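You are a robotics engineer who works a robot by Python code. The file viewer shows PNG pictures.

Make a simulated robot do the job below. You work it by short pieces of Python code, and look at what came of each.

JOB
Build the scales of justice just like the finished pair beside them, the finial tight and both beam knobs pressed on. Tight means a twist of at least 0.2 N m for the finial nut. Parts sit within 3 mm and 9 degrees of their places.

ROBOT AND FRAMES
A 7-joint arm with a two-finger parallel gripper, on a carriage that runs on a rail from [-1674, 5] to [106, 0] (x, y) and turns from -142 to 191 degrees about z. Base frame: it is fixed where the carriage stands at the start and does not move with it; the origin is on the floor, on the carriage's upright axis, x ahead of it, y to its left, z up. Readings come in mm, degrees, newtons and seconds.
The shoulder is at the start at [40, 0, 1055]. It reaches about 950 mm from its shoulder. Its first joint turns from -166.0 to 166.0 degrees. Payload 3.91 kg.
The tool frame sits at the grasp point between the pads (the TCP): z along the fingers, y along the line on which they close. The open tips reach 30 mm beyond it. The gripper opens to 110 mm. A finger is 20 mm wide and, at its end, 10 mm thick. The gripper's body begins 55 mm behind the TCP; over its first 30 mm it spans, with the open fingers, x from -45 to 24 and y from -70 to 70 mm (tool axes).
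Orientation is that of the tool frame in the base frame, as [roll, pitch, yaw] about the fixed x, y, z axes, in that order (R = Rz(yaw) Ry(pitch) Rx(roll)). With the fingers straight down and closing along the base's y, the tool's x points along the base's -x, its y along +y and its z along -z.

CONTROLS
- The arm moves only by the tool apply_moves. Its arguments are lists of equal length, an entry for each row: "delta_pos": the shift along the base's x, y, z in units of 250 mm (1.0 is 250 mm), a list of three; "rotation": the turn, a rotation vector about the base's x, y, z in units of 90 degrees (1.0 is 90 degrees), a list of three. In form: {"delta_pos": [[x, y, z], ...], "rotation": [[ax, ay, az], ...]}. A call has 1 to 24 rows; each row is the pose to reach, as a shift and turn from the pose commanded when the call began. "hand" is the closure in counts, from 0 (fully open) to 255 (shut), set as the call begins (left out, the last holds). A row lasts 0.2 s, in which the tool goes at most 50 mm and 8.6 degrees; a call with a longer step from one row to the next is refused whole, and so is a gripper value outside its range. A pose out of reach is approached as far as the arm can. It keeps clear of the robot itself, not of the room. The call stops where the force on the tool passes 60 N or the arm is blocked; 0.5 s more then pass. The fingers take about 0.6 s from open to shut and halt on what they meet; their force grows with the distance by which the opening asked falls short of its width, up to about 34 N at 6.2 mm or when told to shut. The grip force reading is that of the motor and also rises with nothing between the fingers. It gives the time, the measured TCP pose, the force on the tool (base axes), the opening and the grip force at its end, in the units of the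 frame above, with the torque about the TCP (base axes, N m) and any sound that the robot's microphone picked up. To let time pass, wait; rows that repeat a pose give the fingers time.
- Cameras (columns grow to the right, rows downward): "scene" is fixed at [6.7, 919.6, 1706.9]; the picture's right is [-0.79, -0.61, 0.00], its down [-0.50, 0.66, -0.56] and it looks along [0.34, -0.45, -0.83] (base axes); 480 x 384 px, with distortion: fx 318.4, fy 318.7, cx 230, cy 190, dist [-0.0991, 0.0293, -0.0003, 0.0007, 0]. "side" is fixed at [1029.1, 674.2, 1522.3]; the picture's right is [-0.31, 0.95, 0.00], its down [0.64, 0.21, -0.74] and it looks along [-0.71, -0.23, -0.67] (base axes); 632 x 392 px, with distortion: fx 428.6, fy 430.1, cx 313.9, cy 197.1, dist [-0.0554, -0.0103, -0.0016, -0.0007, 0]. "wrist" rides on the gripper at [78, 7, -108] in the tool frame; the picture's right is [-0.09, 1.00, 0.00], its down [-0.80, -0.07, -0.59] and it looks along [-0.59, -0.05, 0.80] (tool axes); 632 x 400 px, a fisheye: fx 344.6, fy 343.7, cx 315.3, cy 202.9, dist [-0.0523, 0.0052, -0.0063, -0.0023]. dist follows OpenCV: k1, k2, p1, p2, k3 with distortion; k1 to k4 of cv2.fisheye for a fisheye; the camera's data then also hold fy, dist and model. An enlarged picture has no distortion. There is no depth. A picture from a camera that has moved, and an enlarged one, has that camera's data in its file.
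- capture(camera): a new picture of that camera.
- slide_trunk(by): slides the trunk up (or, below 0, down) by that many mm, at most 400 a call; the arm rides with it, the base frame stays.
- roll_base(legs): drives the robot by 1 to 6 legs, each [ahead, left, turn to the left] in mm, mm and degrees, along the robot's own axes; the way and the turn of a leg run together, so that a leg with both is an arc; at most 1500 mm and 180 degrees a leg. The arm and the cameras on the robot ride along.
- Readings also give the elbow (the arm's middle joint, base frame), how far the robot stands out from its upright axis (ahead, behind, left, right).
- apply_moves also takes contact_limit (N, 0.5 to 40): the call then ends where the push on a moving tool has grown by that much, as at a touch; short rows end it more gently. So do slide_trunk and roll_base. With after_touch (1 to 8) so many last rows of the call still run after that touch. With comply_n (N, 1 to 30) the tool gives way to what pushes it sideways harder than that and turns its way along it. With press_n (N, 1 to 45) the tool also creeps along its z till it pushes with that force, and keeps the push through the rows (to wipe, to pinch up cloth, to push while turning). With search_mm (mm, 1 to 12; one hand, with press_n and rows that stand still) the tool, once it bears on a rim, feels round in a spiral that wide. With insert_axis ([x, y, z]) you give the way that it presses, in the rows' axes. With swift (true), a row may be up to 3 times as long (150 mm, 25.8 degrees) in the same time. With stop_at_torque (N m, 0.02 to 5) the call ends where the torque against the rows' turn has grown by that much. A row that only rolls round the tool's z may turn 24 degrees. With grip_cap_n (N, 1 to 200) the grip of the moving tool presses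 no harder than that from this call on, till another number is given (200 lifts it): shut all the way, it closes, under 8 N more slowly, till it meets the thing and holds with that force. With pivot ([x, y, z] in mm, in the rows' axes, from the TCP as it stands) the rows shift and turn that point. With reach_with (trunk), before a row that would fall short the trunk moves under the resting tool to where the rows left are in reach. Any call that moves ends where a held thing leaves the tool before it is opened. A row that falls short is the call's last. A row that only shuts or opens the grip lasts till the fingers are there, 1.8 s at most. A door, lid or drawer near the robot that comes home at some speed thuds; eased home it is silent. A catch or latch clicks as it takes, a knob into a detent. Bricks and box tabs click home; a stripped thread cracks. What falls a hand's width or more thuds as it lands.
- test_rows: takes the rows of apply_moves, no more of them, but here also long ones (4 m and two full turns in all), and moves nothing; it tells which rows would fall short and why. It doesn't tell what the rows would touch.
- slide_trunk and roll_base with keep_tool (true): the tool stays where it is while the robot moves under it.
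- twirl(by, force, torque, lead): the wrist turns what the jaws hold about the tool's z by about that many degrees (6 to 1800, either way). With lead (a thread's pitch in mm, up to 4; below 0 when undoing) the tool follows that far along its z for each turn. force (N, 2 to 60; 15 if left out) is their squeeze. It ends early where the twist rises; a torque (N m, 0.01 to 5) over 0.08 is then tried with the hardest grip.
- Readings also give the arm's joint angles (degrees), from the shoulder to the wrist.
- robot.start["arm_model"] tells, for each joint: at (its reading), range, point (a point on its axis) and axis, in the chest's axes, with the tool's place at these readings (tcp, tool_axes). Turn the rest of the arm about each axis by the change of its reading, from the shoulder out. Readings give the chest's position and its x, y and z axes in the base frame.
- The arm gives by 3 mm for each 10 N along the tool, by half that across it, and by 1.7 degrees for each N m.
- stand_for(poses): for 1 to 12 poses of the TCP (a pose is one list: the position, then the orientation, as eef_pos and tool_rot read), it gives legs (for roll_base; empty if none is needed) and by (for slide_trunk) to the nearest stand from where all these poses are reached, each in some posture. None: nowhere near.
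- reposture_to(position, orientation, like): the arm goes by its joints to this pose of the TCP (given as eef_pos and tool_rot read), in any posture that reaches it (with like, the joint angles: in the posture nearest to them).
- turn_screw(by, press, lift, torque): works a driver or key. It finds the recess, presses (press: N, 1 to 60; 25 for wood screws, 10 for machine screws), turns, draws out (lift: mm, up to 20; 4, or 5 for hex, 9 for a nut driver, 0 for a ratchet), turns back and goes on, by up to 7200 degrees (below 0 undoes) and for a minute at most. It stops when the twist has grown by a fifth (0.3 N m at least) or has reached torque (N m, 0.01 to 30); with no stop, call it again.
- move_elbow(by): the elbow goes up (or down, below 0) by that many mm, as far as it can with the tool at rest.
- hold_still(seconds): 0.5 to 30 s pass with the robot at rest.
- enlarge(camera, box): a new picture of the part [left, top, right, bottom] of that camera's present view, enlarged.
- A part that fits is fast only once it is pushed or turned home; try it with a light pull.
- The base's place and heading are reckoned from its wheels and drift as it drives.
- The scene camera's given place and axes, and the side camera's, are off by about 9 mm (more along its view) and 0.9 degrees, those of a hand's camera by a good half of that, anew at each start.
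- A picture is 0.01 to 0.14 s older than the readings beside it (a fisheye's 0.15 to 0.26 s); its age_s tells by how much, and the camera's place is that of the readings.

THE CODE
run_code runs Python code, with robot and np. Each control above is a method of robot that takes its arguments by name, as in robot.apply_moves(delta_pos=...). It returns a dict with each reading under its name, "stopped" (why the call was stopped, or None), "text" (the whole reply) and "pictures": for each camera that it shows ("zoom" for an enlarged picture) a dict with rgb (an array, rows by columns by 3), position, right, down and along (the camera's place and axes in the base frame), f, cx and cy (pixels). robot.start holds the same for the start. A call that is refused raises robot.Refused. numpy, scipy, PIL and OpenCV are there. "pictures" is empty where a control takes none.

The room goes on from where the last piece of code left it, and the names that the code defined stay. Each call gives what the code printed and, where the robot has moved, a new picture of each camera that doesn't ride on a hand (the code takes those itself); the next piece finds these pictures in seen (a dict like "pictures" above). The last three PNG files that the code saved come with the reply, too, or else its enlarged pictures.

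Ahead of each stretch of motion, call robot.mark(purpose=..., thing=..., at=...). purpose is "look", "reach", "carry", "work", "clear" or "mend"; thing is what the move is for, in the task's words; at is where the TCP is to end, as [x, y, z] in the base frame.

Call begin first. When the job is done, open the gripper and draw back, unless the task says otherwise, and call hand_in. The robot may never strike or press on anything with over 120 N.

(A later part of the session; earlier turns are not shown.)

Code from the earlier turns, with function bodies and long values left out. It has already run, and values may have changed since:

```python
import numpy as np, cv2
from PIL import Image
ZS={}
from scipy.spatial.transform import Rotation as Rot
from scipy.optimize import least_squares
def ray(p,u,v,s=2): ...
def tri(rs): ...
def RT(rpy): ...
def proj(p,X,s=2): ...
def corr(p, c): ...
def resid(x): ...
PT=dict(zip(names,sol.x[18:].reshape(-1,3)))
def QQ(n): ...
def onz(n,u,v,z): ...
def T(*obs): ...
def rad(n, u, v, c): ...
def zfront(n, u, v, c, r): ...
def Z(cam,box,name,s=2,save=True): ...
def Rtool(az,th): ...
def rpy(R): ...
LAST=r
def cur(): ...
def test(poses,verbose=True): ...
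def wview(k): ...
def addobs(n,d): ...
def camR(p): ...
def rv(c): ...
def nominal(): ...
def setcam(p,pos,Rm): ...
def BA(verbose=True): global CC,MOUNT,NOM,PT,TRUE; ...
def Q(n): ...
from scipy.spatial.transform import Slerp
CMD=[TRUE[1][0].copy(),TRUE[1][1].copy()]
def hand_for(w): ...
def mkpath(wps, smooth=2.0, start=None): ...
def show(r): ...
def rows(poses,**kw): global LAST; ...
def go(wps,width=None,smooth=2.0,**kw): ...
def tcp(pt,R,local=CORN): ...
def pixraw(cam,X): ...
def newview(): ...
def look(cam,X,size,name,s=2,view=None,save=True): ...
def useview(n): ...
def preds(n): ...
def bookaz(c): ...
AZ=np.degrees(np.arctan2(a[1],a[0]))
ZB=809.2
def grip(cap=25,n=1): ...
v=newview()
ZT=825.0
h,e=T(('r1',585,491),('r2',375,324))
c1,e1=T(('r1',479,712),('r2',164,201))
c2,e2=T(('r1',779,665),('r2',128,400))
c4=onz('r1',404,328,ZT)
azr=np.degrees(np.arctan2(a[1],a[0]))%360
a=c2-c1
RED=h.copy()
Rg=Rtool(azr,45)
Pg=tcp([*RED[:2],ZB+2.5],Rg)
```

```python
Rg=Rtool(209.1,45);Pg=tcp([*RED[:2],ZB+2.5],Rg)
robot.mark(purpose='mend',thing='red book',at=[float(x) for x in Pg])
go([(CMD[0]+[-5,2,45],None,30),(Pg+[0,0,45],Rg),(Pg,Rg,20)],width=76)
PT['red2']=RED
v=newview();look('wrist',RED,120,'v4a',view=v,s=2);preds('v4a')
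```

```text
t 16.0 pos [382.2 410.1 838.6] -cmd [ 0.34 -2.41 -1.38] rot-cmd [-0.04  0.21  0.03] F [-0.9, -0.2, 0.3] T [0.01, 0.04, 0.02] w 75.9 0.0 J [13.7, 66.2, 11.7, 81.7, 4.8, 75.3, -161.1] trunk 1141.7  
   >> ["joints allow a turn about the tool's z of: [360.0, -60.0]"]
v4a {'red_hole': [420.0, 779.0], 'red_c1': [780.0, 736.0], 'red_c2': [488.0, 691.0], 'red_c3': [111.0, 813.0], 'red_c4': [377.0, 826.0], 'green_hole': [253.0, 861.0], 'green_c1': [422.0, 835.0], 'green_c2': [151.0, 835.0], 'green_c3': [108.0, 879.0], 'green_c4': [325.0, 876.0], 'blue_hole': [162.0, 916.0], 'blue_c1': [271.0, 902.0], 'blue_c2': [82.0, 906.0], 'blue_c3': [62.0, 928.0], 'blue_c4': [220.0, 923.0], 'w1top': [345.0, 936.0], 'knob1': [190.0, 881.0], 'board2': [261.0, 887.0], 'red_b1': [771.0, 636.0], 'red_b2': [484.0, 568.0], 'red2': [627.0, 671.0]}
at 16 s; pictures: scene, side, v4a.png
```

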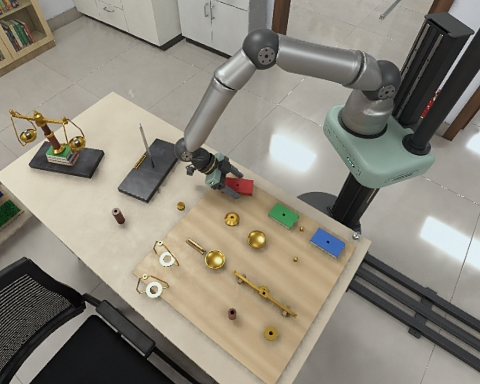

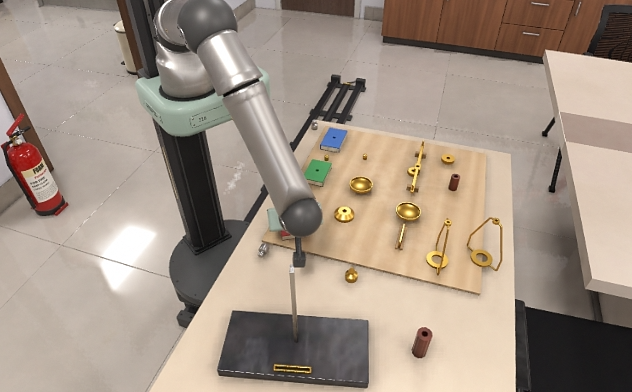

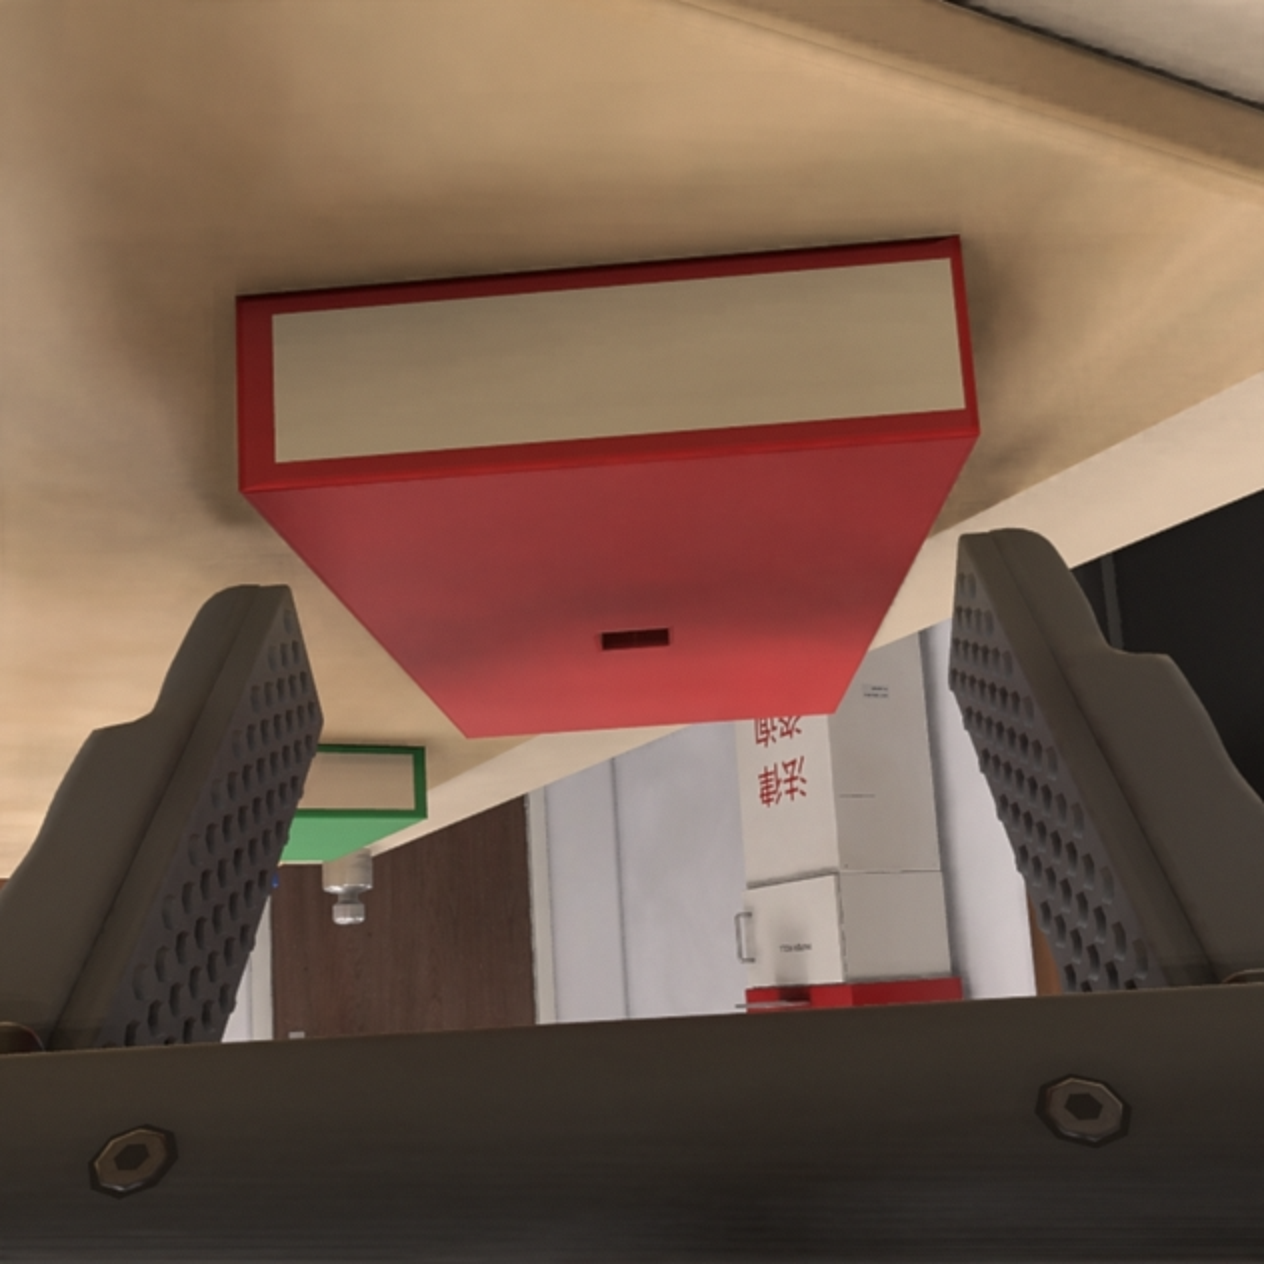

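```python
print(ZS['v4a']['age_s'],ZS['v4a']['position'])
look('wrist',RED,120,'v4b',view=v,s=2);print(ZS['v4b']['age_s'],ZS['v4b']['position'],CMD[0]+CMD[1]@NOM[0])
print(np.abs(ZS['v4a']['rgb'].astype(int)-ZS['v4b']['rgb']).mean())
look('scene',RED,110,'v4c');
q=Q('v4c');print(proj(q,CMD[0]+np.array([[10,38,30],[-10,38,30],[10,-38,30],[-10,-38,30]])@CMD[1].T))
```

```text
0.221 [499.2 467.2 860.5]
0.221 [499.2 467.2 860.5] [500.69 470.42 861.44]
3.6362904248784917
[[512.37 232.6 ]
 [609.13 185.61]
 [448.82 653.24]
 [548.72 609.43]]
at 16 s; pictures: v4b.png, v4c.png
```

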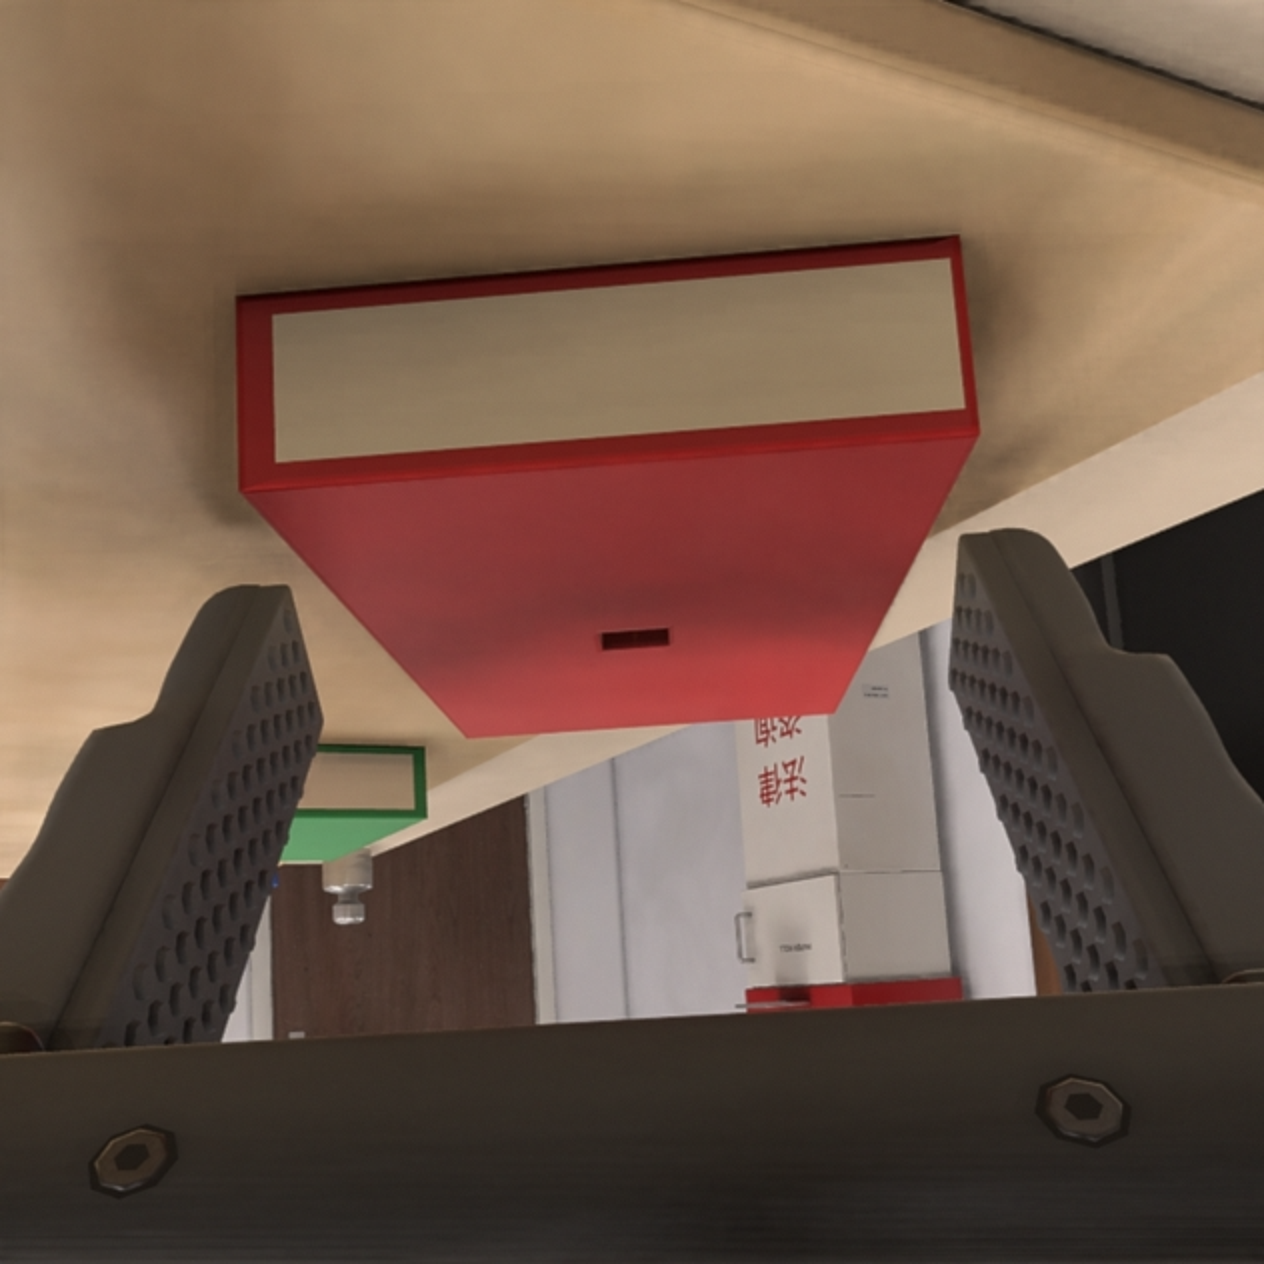

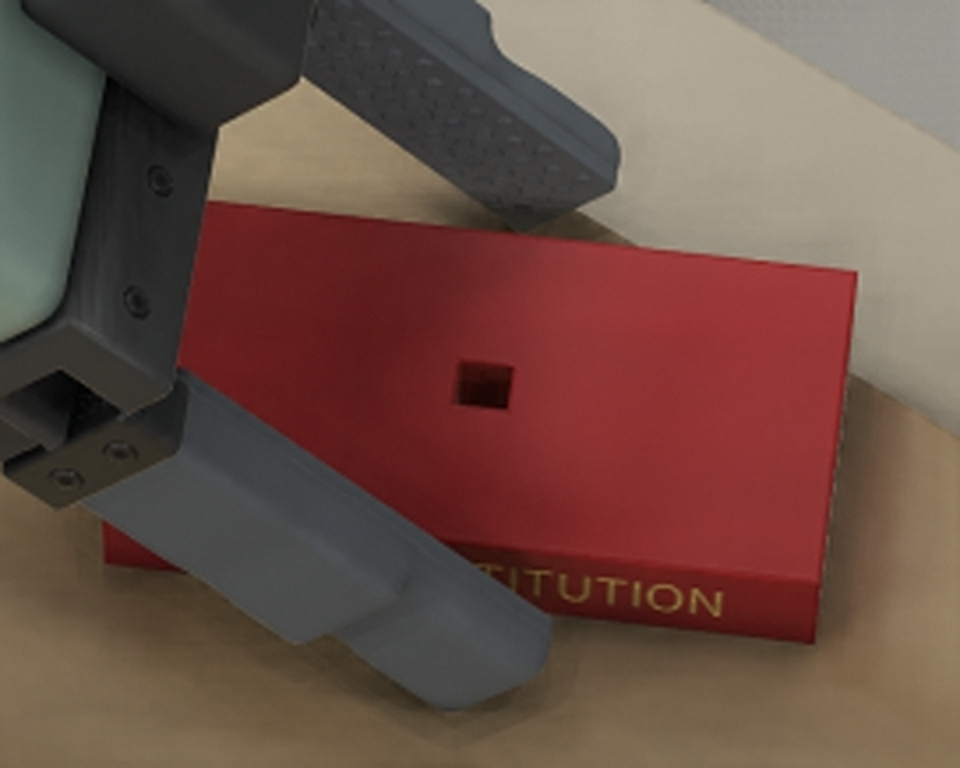

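```python
grip(25)
v=newview();look('wrist',RED,120,'v5a',view=v,s=2);preds('v5a')
```

```text
t 17.0 pos [382.4 410.  838.8] -cmd [ 0.54 -2.51 -1.18] rot-cmd [-0.04  0.21  0.03] F [0.2, 0.6, -0.1] T [-0.02, -0.03, -0.03] w 55.9 22.5 J [13.7, 66.2, 11.7, 81.7, 4.8, 75.3, -161.1] trunk 1141.7  
   >> ['mean force: [-0.21, 0.04, 0.06]', "joints allow a turn about the tool's z of: [360.0, -60.0]"]
v5a {'red_hole': [420.0, 779.0], 'red_c1': [780.0, 736.0], 'red_c2': [488.0, 691.0], 'red_c3': [111.0, 813.0], 'red_c4': [377.0, 826.0], 'green_hole': [253.0, 861.0], 'green_c1': [422.0, 835.0], 'green_c2': [151.0, 835.0], 'green_c3': [108.0, 879.0], 'green_c4': [325.0, 876.0], 'blue_hole': [162.0, 916.0], 'blue_c1': [271.0, 902.0], 'blue_c2': [82.0, 906.0], 'blue_c3': [62.0, 928.0], 'blue_c4': [220.0, 923.0], 'w1top': [345.0, 936.0], 'knob1': [190.0, 881.0], 'board2': [261.0, 887.0], 'red_b1': [771.0, 636.0], 'red_b2': [484.0, 568.0], 'red2': [627.0, 671.0]}
at 17 s; pictures: scene, side, v5a.png
```

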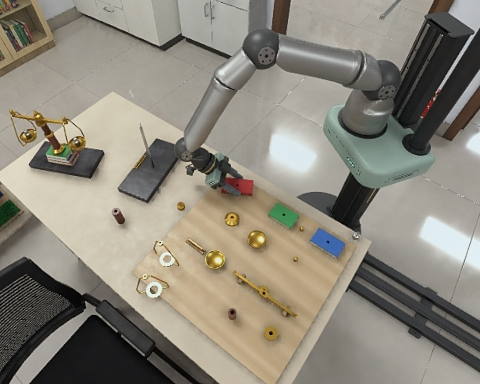

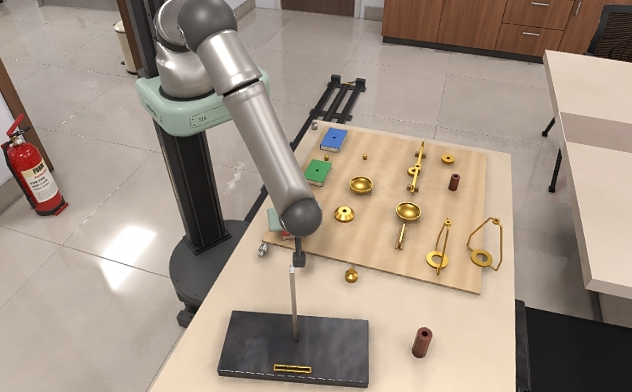

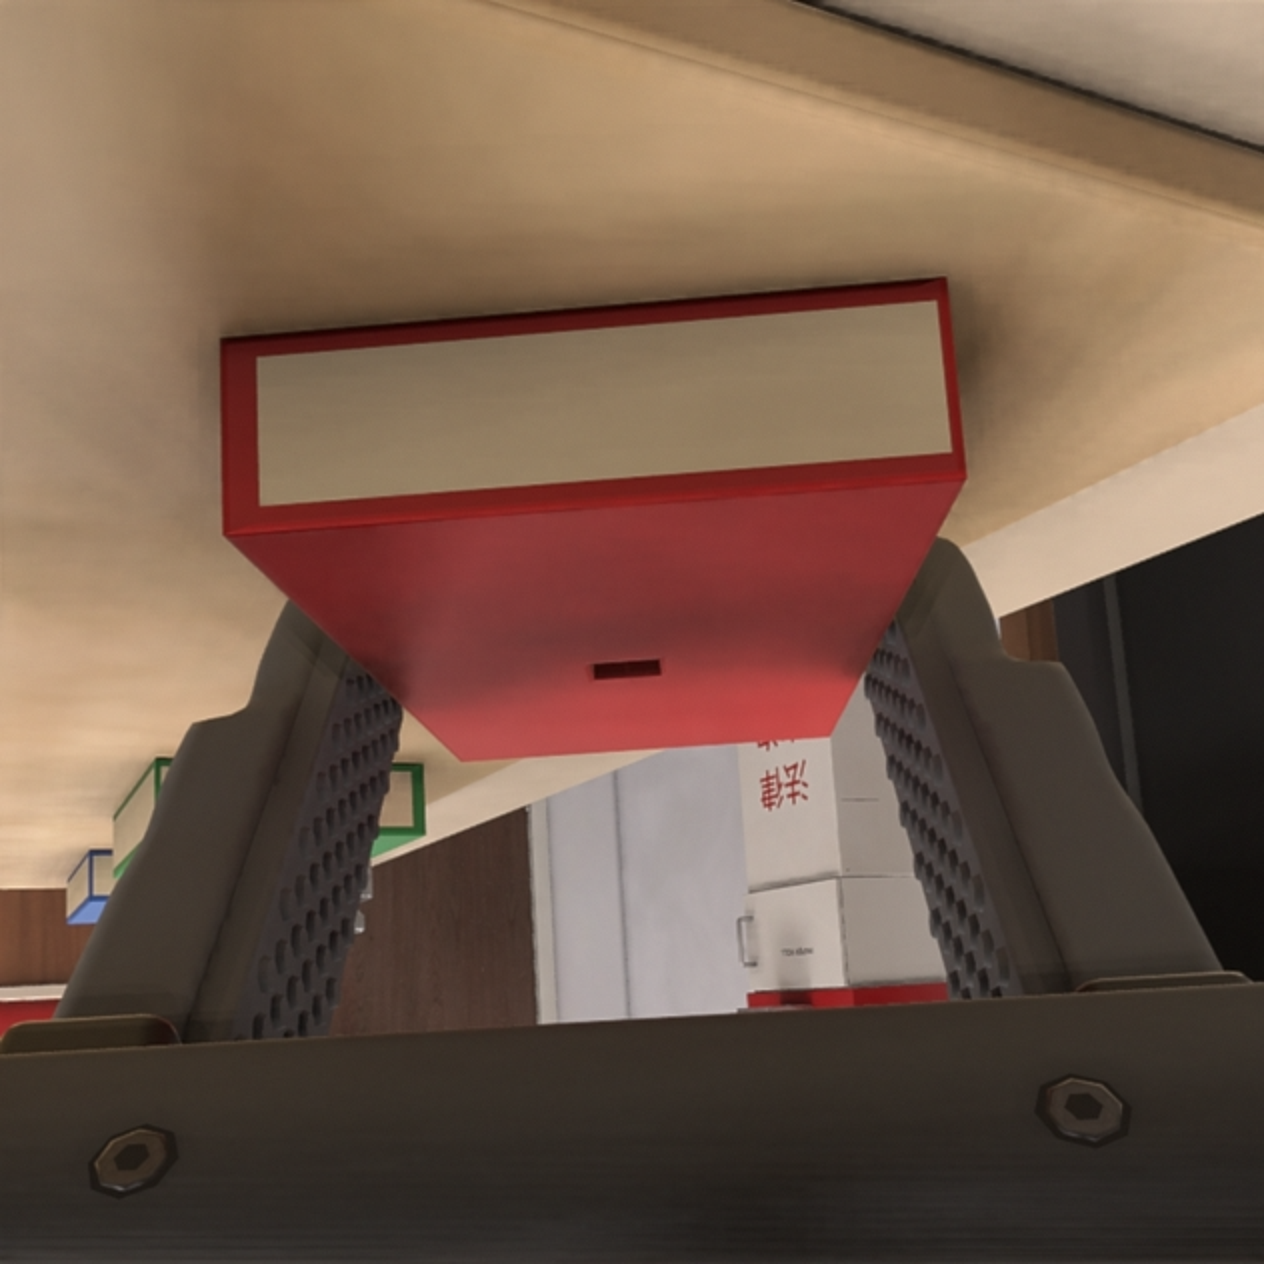

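```python
def toolcam(n):
    return setcam(ZS[n],MOUNT[0],MOUNT[1])
def pnp_tool(n,obj,uv,X0,R0_):
    q=toolcam(n);obj=np.array(obj,float);uv=np.array(uv,float)
    f=lambda x:(proj(q,X0+x[:3]+obj@(R0_@rv(x[3:])).T)-uv).ravel()
    s=least_squares(f,np.zeros(6));print('pnp d',s.x,'res',np.round(s.fun,1))
    return X0+s.x[:3],R0_@rv(s.x[3:])
def Rz(a): return Rot.from_euler('z',a,degrees=True).as_matrix()
def bookpts(L): return [[-L/2,-28,-16],[-L/2,28,-16],[-L/2,-28,0],[-L/2,28,0],[L/2,-28,0],[L/2,28,0],[0,0,0]]
HX,HR=pnp_tool('v5a',bookpts(104),[(221,339),(946,278),(225,537),(966,478),(462,761),(832,737),(627,669)],CMD[1].T@(RED-CMD[0]),CMD[1].T@Rz(209.1))
print(HX)
# rough collision model
def boxpts(x,y,z,st=8):
    g=[np.linspace(a,b,max(2,int(abs(b-a)/st)+1)) for a,b in(x,y,z)];return np.array(np.meshgrid(*g)).reshape(3,-1).T
def handpts(w):
    ps=[boxpts((-10,10),(s*w/2,s*(w/2+10)),(10,30),5) for s in(1,-1)]+[boxpts((-10,10),(s*w/2,s*(w/2+15)),(-55,10),6) for s in(1,-1)]
    ps+=[boxpts((-24,24),(-70,70),(-100,-55)),boxpts((-45,-24),(-22,22),(-100,-55)),boxpts((40,102),(-14,28),(-140,-98))]
    a=np.radians(np.arange(0,360,15));ps+=[np.array([[r*np.cos(t),r*np.sin(t),z] for t in a for z,r in[(-105,42),(-120,44),(-140,46),(-170,52),(-205,58),(-240,50)]])]
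    return np.vstack(ps)
OBST={}
def cyl(n,c,r,zt,zb=790): OBST[n]=('c',np.array(c[:2],float),r,zb,zt)
def box(n,c,az,hx,hy,zt,zb=790): OBST[n]=('b',np.array(c[:2],float),(az,hx,hy),zb,zt)
cyl('rod',PT['rodtop'],5,1036);box('base',PT['rodbot'],AZ,128,60,824);cyl('foot',PT['foot'],24,826);cyl('fin',PT['fin_tip'],13,839);cyl('lowcol',PT['lowcol'],13,864)
cyl('upcol',PT['upcol'],11,850);cyl('cap',PT['cap'],18,824);box('beam',PT['beam_hole'],0,106,8,846);cyl('pan1',PT['pan1'],29,827);cyl('pan2',PT['pan2'],29,827)
box('h1',PT['h1top'],8,43,8,927);box('h2',PT['h2top'],50,43,8,927);cyl('w1',PT['w1top'],10,832);cyl('w2',[472,376],16,822);cyl('knob1',PT['knob1'],6,824);cyl('knob2',PT['knob2'],6,824)
box('green',PT['green_hole'],0,42,28,826);box('blue',PT['blue_hole'],0,47,28,826);box('plate',[342,658],0,35,9,830);box('model',PT['m_fin'],25,130,60,1062)
def clear(poses,w,held=None,skip=(),thr=12):
    H=handpts(w)
    if held is not None: H=np.vstack([H,held])
    best={}
    for i,(P,R) in enumerate(poses):
        W=P+H@R.T
        for n,(k,c,g,zb,zt) in OBST.items():
            if n in skip: continue
            d=W[:,:2]-c
            if k=='c': dh=np.linalg.norm(d,axis=1)-g
            else:
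                l=np.abs(d@Rz(g[0])[:2,:2])-[g[1],g[2]];dh=np.linalg.norm(np.maximum(l,0),axis=1)+np.minimum(l.max(1),0)
            dz=np.maximum(W[:,2]-zt,zb-W[:,2]);dd=np.where((dh>0)&(dz>0),np.hypot(dh,dz),np.maximum(dh,dz));j=dd.argmin()
            if dd[j]<best.get(n,(1e9,))[0]: best[n]=(round(float(dd[j]),1),i,H[j].round().tolist())
    out={n:b for n,b in best.items() if b[0]<thr};print('clearance',out,'of',len(poses));return out
def place_pose(target,az,HX,HR):
    R=Rz(az)@HR.T;return np.array(target,float)-R@HX,R
ROD=(PT['rodtop']+[0.2,0,0])
Pp,Rp=place_pose(ROD+[0,0,16+6],AZ,HX,HR)
wps=[(CMD[0]+[0,0,50],None,30),([500,430,1060],Rtool(150,45)),(Pp+[-25,-10,12],Rp),(Pp,Rp,12)]
held=HX+boxpts((-52,52),(-28,28),(-16,0))@HR.T
if not {k for k,b in clear(mkpath(wps),56,held).items() if b[0]<4}:
    robot.mark(purpose='carry',thing='red book',at=[float(x) for x in Pp+[0,0,-217]])
    go(wps)
    look('side',ROD+[0,0,8],50,'i1');look('scene',ROD+[0,0,8],80,'i2')
    v=newview();look('wrist',ROD+[0,0,10],120,'i3',view=v)
```

```text
pnp d [-0.6  -0.    1.3   0.07  0.18  0.16] res [ 0.3  0.5 -0.1 -0.4 -0.7 -0.7  0.3  0.6  1.1  0.5 -1.3 -0.6  0.2  0.2]
[-0.1 -0.  21.8]
clearance {'rod': (5.3, 19, [8.0, 4.0, 36.0])} of 20
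t 21.4 pos [ 661.9  504.9 1070.7] -cmd [ 0.07 -1.49 -1.82] rot-cmd [0.04 0.37 0.35] F [0.5, -0.2, 0.1] T [-0.03, 0.01, -0.03] w 55.9 22.1 J [26.7, 51.0, 2.3, 66.7, 50.2, 58.3, -98.6] trunk 1140.1  
   >> ["joints allow a turn about the tool's z of: [280.0, -120.0]"]
at 21 s; pictures: scene, side, i1.png, i2.png, i3.png
```

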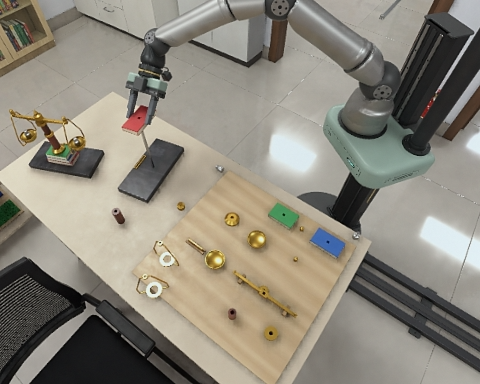

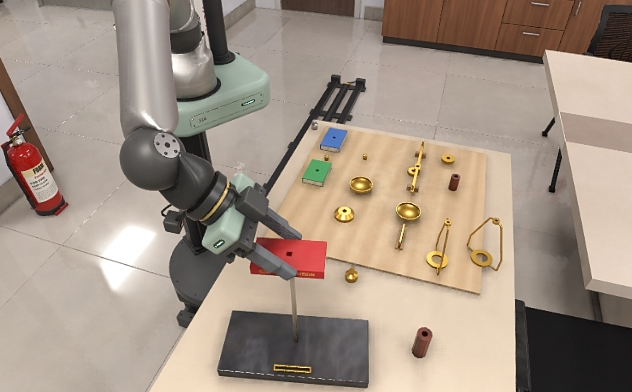

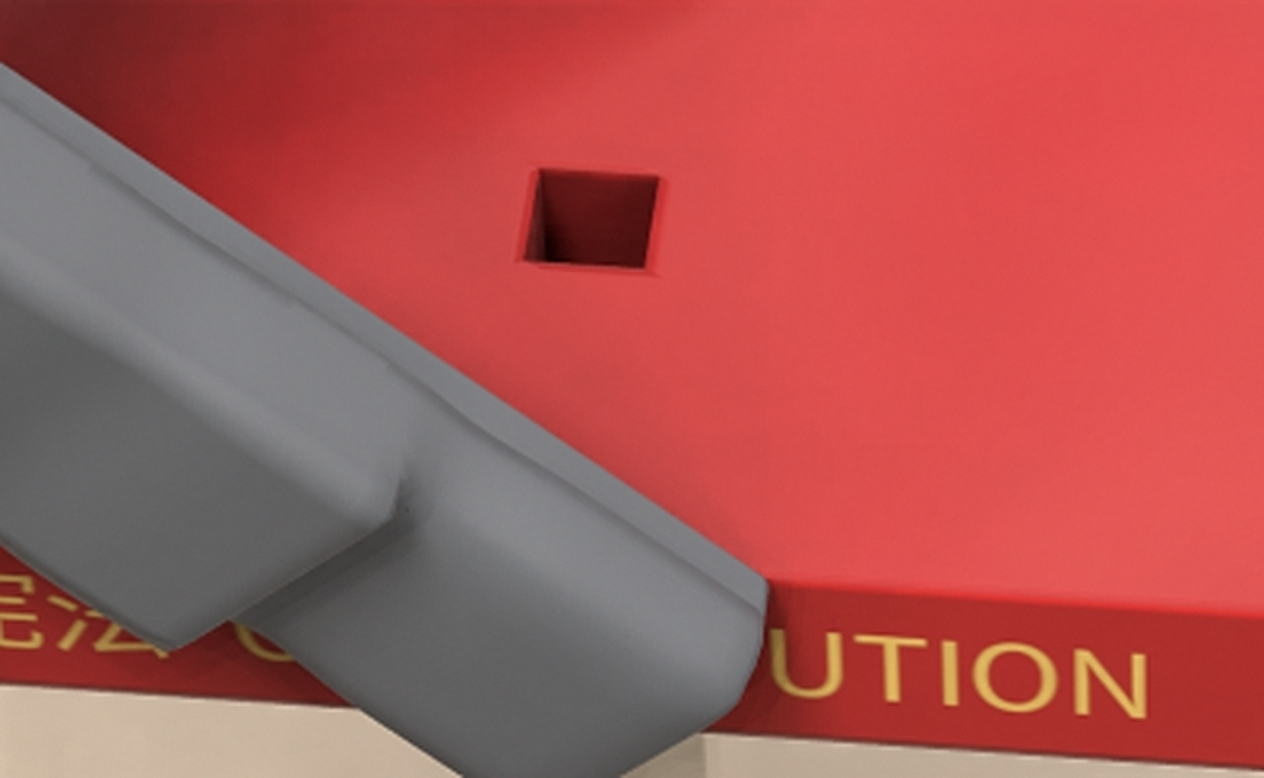

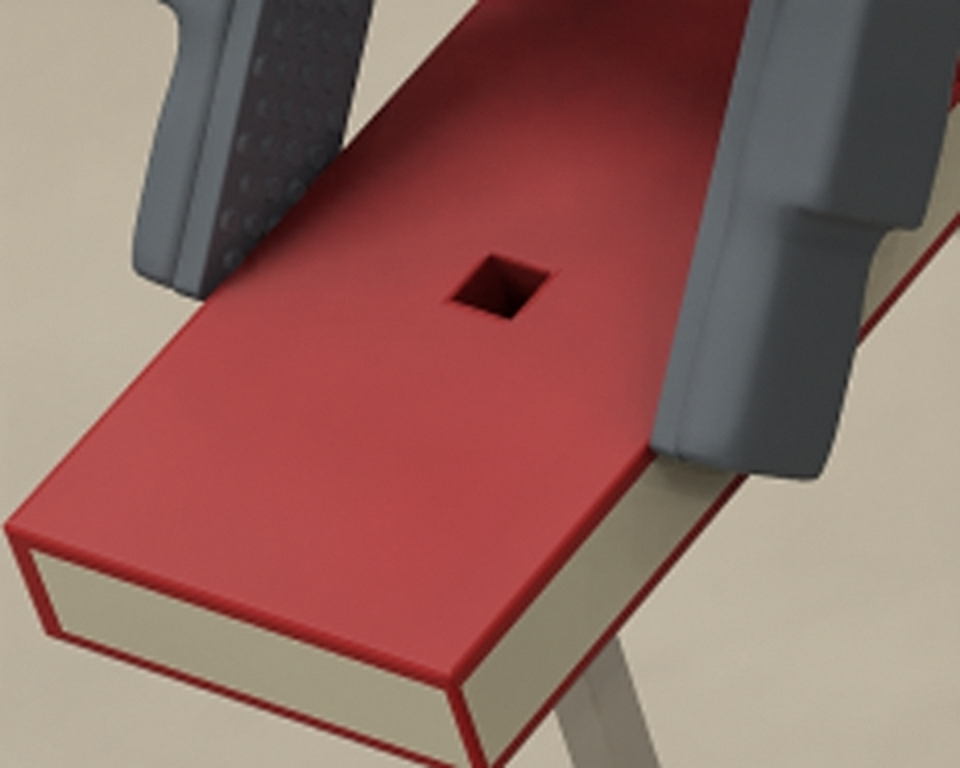

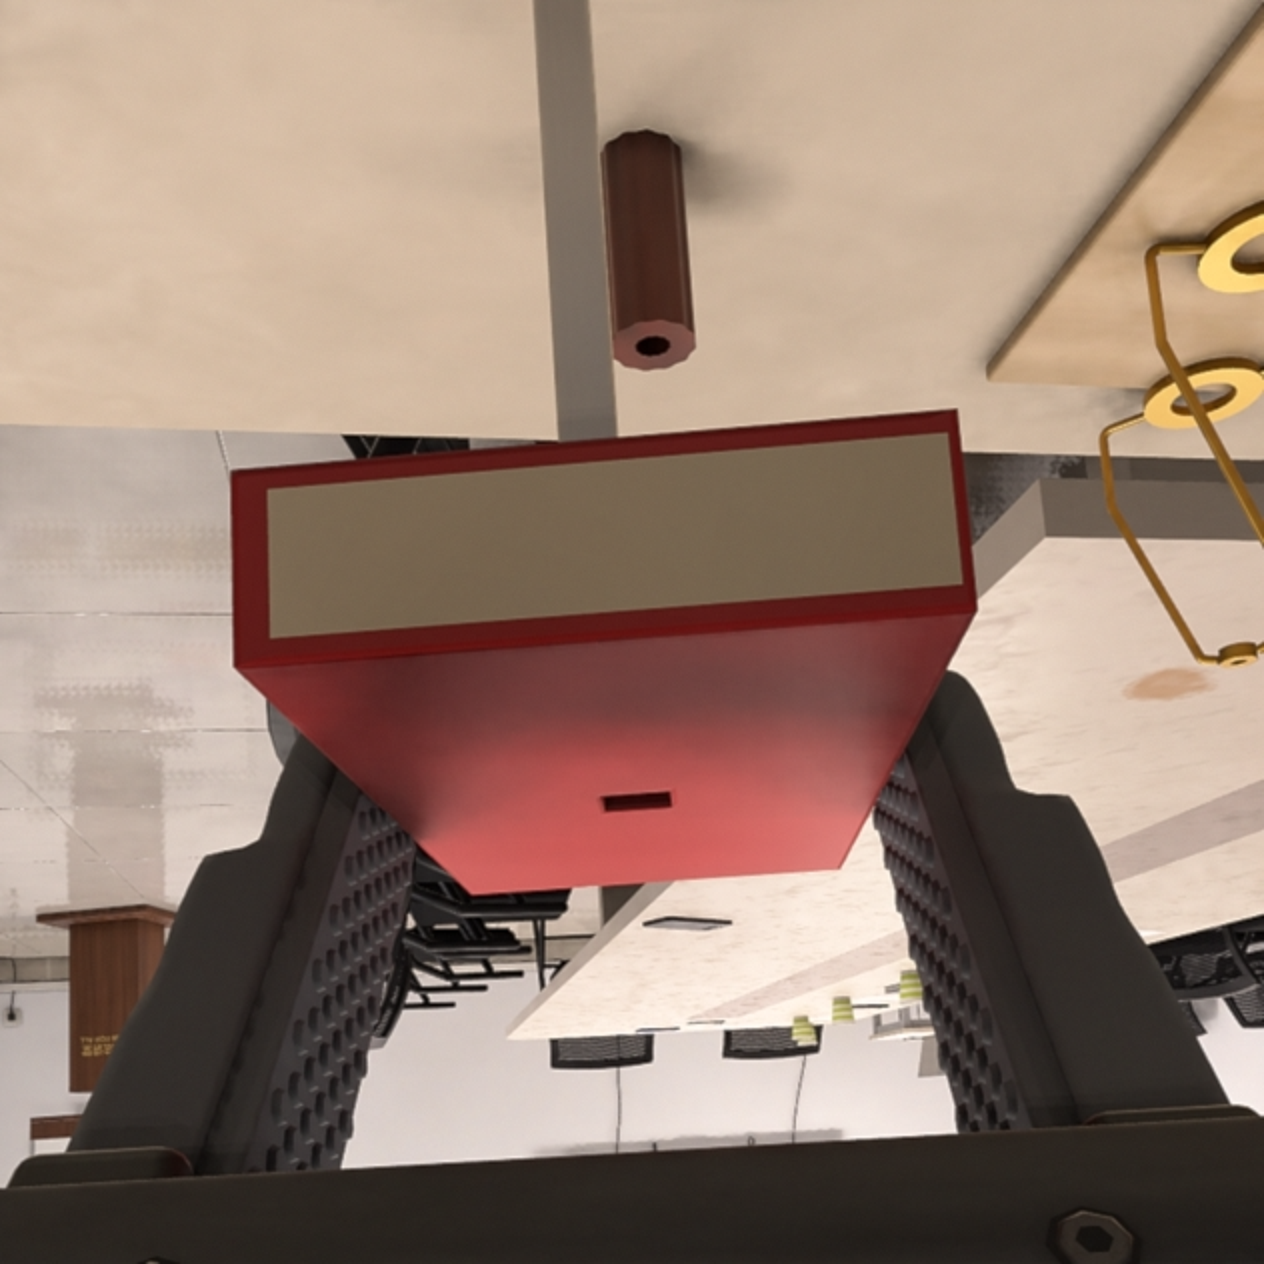

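```python
Xp=np.array([np.cos(np.radians(AZ-90)),np.sin(np.radians(AZ-90)),0]);Yp=np.array([-Xp[1],Xp[0],0]);Bm=np.stack([Xp,Yp,[0,0,1]])
h,e=T(('i1',591,218),('i2',501,287));rt,e2=T(('c3',471,405),('b1',394,77));print(h,e,rt,e2,'hole-rod (x\',y\',z)',Bm@(h-rt))
print('by CMD',Bm@(CMD[0]+CMD[1]@HX-rt))
HX2,HR2=pnp_tool('i3',bookpts(104),[(231,470),(957,409),(235,668),(977,609),(472,894),(842,868),(637,801)],HX,HR)
def wlat(n,uvs,X,R=None):
    # lateral offset (x') of world point X from the plane through camera and two picked axis pixels
    q=Q(n);o,d1=ray(q,*uvs[0]);_,d2=ray(q,*uvs[1]);nn=np.cross(d1,d2);nn/=np.linalg.norm(nn)
    if nn@Xp<0: nn=-nn
    return float((X-o)@nn),np.degrees(np.arcsin(nn[2]))
print('wrist: hole off rod plane',wlat('i3',[(561,0),(587,435)],CMD[0]+CMD[1]@HX2),wlat('i3',[(561,0),(587,435)],CMD[0]+CMD[1]@(HX2+HR2@[0,0,-16])))
a,b=onz('i2',5,527,h[2]),onz('i2',455,684,h[2]);print('yaw scene',np.degrees(np.arctan2(*(a-b)[1::-1]))+90,np.linalg.norm(a-b),Bm@((a+b)/2-h))
a,b=onz('i1',768,578,h[2]),onz('i1',1263,614,h[2]);print('yaw side',np.degrees(np.arctan2(*(b-a)[1::-1])),AZ)
```

```text
[ 656.09  518.   1056.74] [0.2, 0.2] [ 658.34  521.75 1035.34] [0.1, 0.1] hole-rod (x',y',z) [-3.02 -3.17 21.39]
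by CMD [ 0.09 -0.22 21.88]
pnp d [ 0.14 -0.06 -0.05 -0.05 -0.   -0.07] res [ 0.3  0.5 -0.3 -0.7 -0.5 -0.4  0.4  0.5  0.9 -0.3 -1.3  0.3  0.4  0. ]
wrist: hole off rod plane (-3.2334791414626007, np.float64(0.12242616068915271)) (-3.252461434613853, np.float64(0.12242616068915271))
yaw scene 102.55031858479622 56.30370026652579 [-0.77 51.86  0.  ]
yaw side 102.27785485674667 102.69601674500362
at 21 s; pictures: none, as the robot has not moved
```

```python
def nudge(dx,dy,dz,n=2,dyaw=0,pivot=None,**kw):
    P=CMD[0]+Bm.T@[dx,dy,dz];R=Rz(dyaw)@CMD[1]
    if pivot is not None: P=P+CMD[1]@pivot-R@pivot
    ps=[(CMD[0]+(P-CMD[0])*(i+1)/n,Slerp([0,1],Rot.from_matrix([CMD[1],R]))((i+1)/n).as_matrix()) for i in range(n)]
    return rows(ps,**kw)
def holecen(n,X,rad_mm=7,show=False):
    # centre of a dark hole near the projection of X, by edge points along rays and a symmetric fit
    q=Q(n);c=proj(q,X,1)[0];im=cv2.GaussianBlur(ZS[n]['rgb'].astype(np.float32).sum(2),(0,0),0.8)
    sc=q['f']/((X-q['position'])@q['along']);r=rad_mm*sc
    yy,xx=np.mgrid[:im.shape[0],:im.shape[1]];m=(xx-c[0])**2+(yy-c[1])**2<r*r
    ringm=m&((xx-c[0])**2+(yy-c[1])**2>(0.85*r)**2);hi=np.percentile(im[ringm],30);lo=np.percentile(im[m],8)
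    b=((im<lo+0.72*(hi-lo))&m).astype(np.uint8);k,lab,stt,cen=cv2.connectedComponentsWithStats(b);j=1+stt[1:,4].argmax()
    hull=cv2.convexHull(cv2.findNonZero((lab==j).astype(np.uint8)));M=cv2.moments(hull);u,v=M['m10']/M['m00'],M['m01']/M['m00']
    return (u+.5)*2-.5,(v+.5)*2-.5,hull
def panel(items,fn='panel.png',H=520):
    ims=[]
    for n,X,size,marks in items:
        q=Q(n);c=proj(q,X,1)[0];sc=q['f']/((X-q['position'])@q['along']);h=size/2*sc;k=H/(2*h)
        M=np.array([[k,0,H/2-k*c[0]],[0,k,H/2-k*c[1]]]);im=cv2.warpAffine(ZS[n]['rgb'],M,(H,H),flags=cv2.INTER_CUBIC)
        for mk in marks:
            pts=np.array(mk,float).reshape(-1,2)@M[:,:2].T+M[:,2];cv2.polylines(im,[np.round(pts*16).astype(np.int32)],True,(0,255,255),1,cv2.LINE_AA,4)
        ims.append(im)
    Image.fromarray(np.hstack(ims)).save(fn)
def meas_hole(guess,rad_mm=7,size=30):
    look('side',guess,50,'hs',save=False);look('scene',guess,80,'hc',save=False)
    a=holecen('hs',guess,rad_mm);b=holecen('hc',guess,rad_mm)
    h,e=T(('hs',*a[:2]),('hc',*b[:2]));panel([('hs',h,size,[a[2]]),('hc',h,size,[b[2]])],H=400);return h,e
for n,X in(('i1',h),('i2',h)): print(holecen(n,X)[:2])
ROD=rt.copy()
nudge(3.15,3.15,-3.2)
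h,e=meas_hole(ROD+[0,0,18]);print(e,'hole-rod',Bm@(h-ROD))
```

```text
(590.8855737704918, 218.94131147540983)
(499.89442231075697, 286.89907038512615)
t 22.2 pos [ 663.3  509.4 1068.1] -cmd [-0.91 -0.75 -1.22] rot-cmd [-0.14  0.26  0.28] F [0.6, 0.0, -0.6] T [0.0, 0.02, 0.01] w 55.9 22.5 J [26.4, 52.0, 2.3, 65.3, 50.1, 58.4, -98.2] trunk 1140.1  
   >> ["joints allow a turn about the tool's z of: [270.0, -120.0]"]
[0.1, 0.1] hole-rod [ 0.68  0.78 17.84]
at 22 s; pictures: scene, side, panel.png
```

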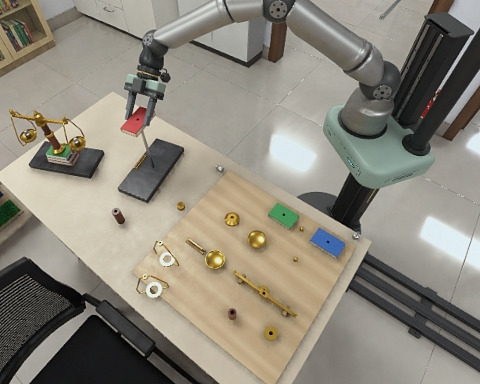

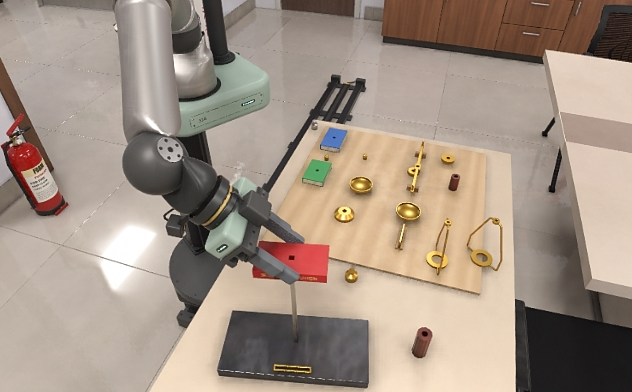

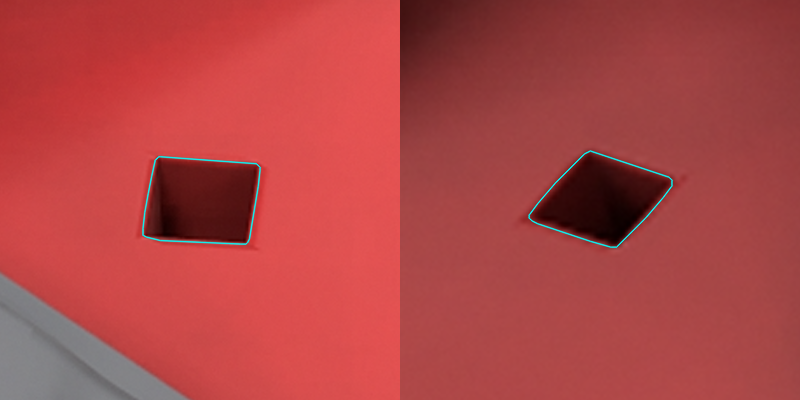

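```python
P=CMD[0]+Bm.T@[-0.65,-0.75,0]
rows([(P+[0,0,-1.5],CMD[1]),(P+[0,0,-6],CMD[1]),(P+[0,0,-10.5],CMD[1])],contact_limit=4)
h,e=meas_hole(ROD+[0,0,7.3]);print(e,'hole-rod',Bm@(h-ROD))
```

```text
t 23.2 pos [ 663.7  508.2 1056.2] -cmd [-0.04 -1.08 -2.62] rot-cmd [-0.04  0.28  0.48] F [0.6, 0.0, -1.3] T [0.02, 0.02, -0.01] w 55.9 22.8 J [26.7, 52.6, 2.7, 66.0, 50.3, 57.6, -99.3] trunk 1140.1  
   >> ["joints allow a turn about the tool's z of: [280.0, -120.0]"]
[0.1, 0.1] hole-rod [ 0.16 -0.46  6.82]
at 23 s; pictures: scene, side, panel.png
```

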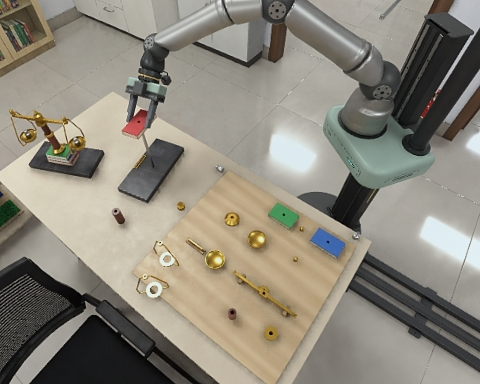

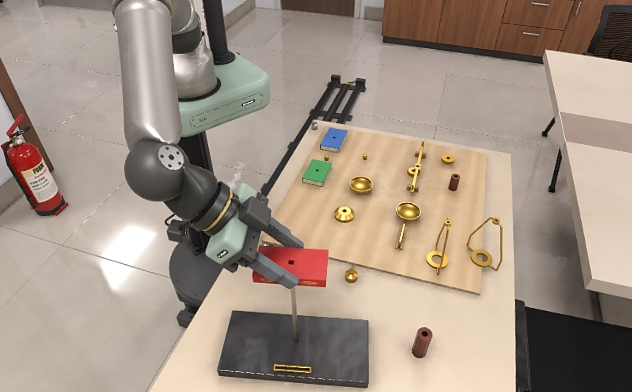

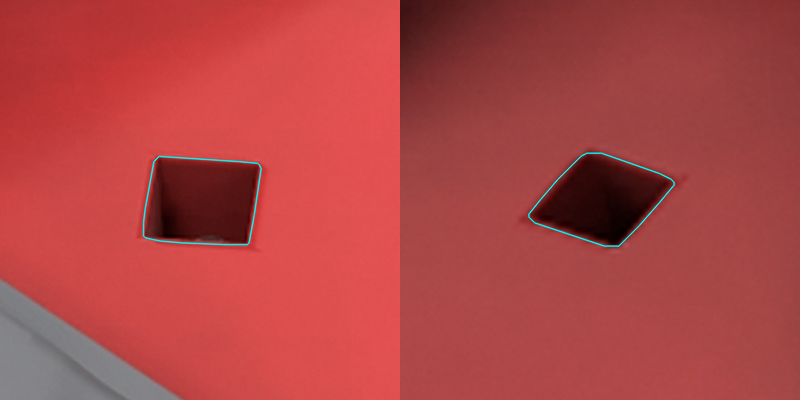

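```python
P=CMD[0]+Bm.T@[-0.1,0.3,0]
r=rows([(P+[0,0,-z],CMD[1]) for z in(1.5,3,5,9,14,19,24,29,34,39,44,49,54,59)],contact_limit=4)
v=newview();look('wrist',ROD+[0,0,-30],120,'i3',view=v,s=1)
look('side',ROD+[0,0,-30],90,'i1',s=1);look('scene',ROD+[0,0,-30],90,'i2',s=1);
```

```text
t 26.4 pos [664.  507.8 997.9] -cmd [ 0.42 -1.75 -1.92] rot-cmd [-0.05  0.35  0.25] F [1.0, 0.0, -0.7] T [-0.04, -0.01, 0.01] w 55.9 22.2 J [27.7, 57.4, 4.5, 66.8, 51.5, 53.5, -103.9] trunk 1140.1  
   >> ["joints allow a turn about the tool's z of: [280.0, -120.0]"]
at 26 s; pictures: scene, side, i3.png, i1.png, i2.png
```

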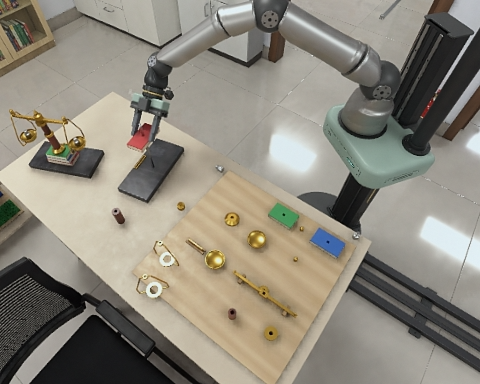

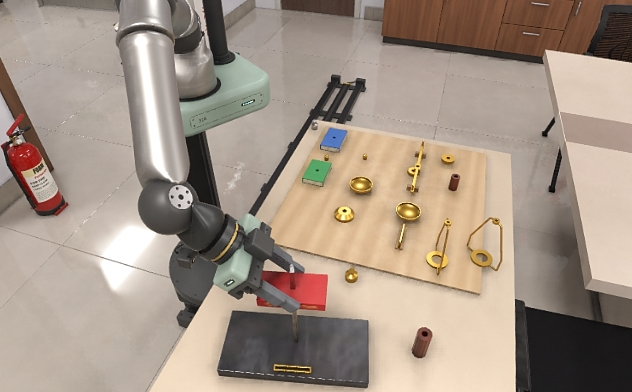

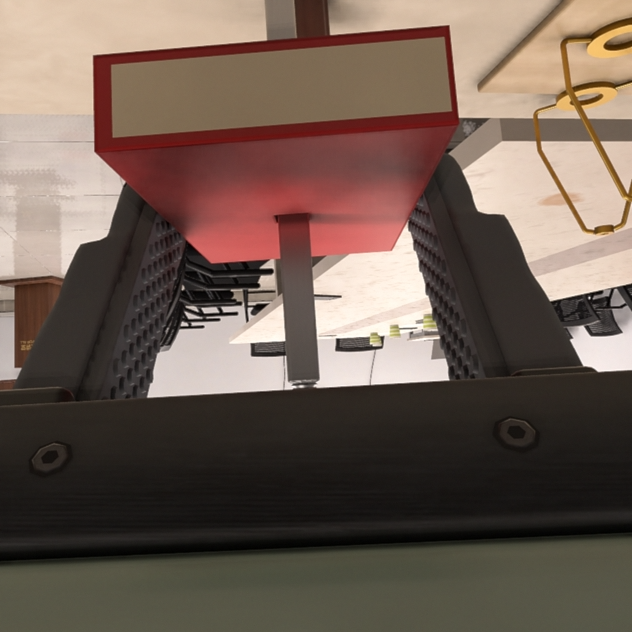

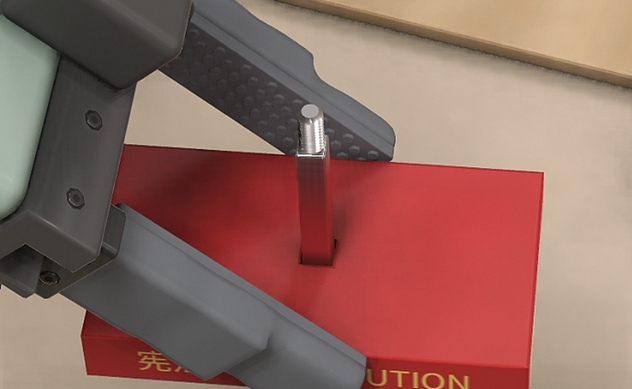

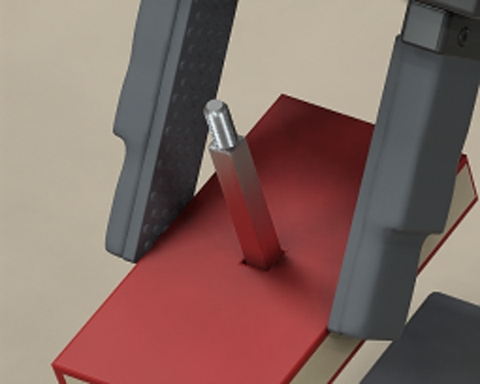

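```python
def down(dist,limit=4,step=12,dxy=(0,0),slow=0):
    P=CMD[0].copy();n=int(np.ceil((dist-slow)/step));zs=list(np.linspace(0,dist-slow,n+1)[1:])
    if slow: zs+=list(np.linspace(dist-slow,dist,int(np.ceil(slow/1.5))+1)[1:])
    want=[P+Bm.T@[dxy[0]*z/dist,dxy[1]*z/dist,-z] for z in zs]
    R=CMD[1].copy();r=rows([(p,R) for p in want],contact_limit=limit)
    print('went',P[2]-CMD[0][2],'of',dist);return r
P_before=CMD[0].copy()
r=down(145,limit=4,slow=6)
look('side',ROD+[0,0,-200],100,'i1',s=1);
```

```text
t 33.1 pos [662.2 508.5 853.2] -cmd [-1.38 -1.05 -1.62] rot-cmd [-0.04  0.28  0.48] F [0.4, -0.2, -1.7] T [-0.03, -0.02, 0.0] w 55.9 22.1 J [28.8, 72.8, 7.0, 61.3, 54.4, 47.1, -113.5] trunk 1142.8  
   >> ["joints allow a turn about the tool's z of: [290.0, -110.0]"]
went 145.0 of 145
at 33 s; pictures: scene, side, i1.png
```

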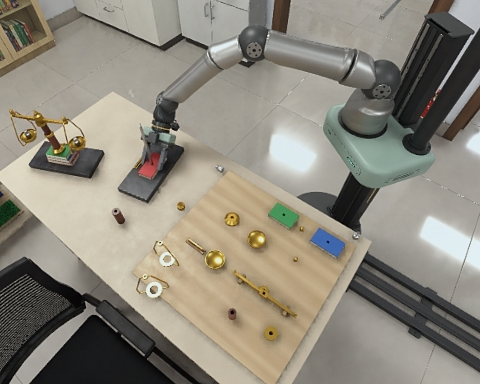

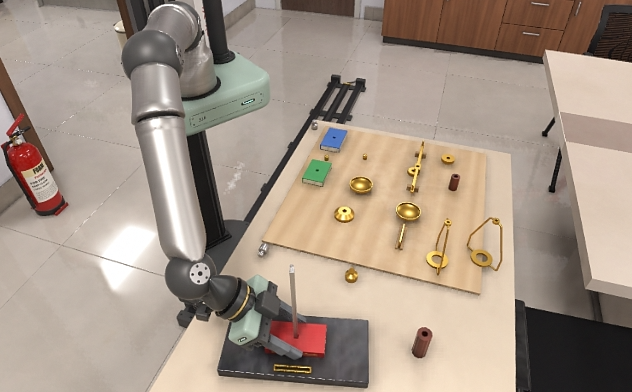

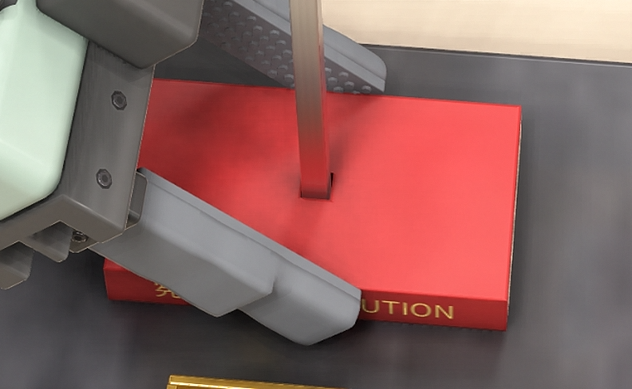

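```python
P_before=CMD[0].copy()
r=down(4,limit=2.5,slow=3)
look('side',ROD+[0,0,-200],100,'i1');look('scene',ROD+[0,0,-200],130,'i2');
```

```text
t 34.2 pos [662.1 508.5 853. ] -cmd [0. 0. 0.] rot-cmd [-0.04  0.28  0.48] F [-0.2, -0.2, -0.2] T [0.0, -0.04, 0.03] w 55.9 23.2 J [28.9, 72.9, 7.1, 61.3, 54.4, 47.0, -113.6] trunk 1142.8 STOP stopped in row 3: the force on the tool changed by as much as was asked; the commanded pose now lies on the row's line, as far along as the tool got
   >> ["joints allow a turn about the tool's z of: [290.0, -110.0]", "stopped in row 3: the force on the tool changed by as much as was asked; the commanded pose now lies on the row's line, as far along as the tool got"]
went 1.8242096160033725 of 4
at 34 s; pictures: scene, side, i1.png, i2.png
```

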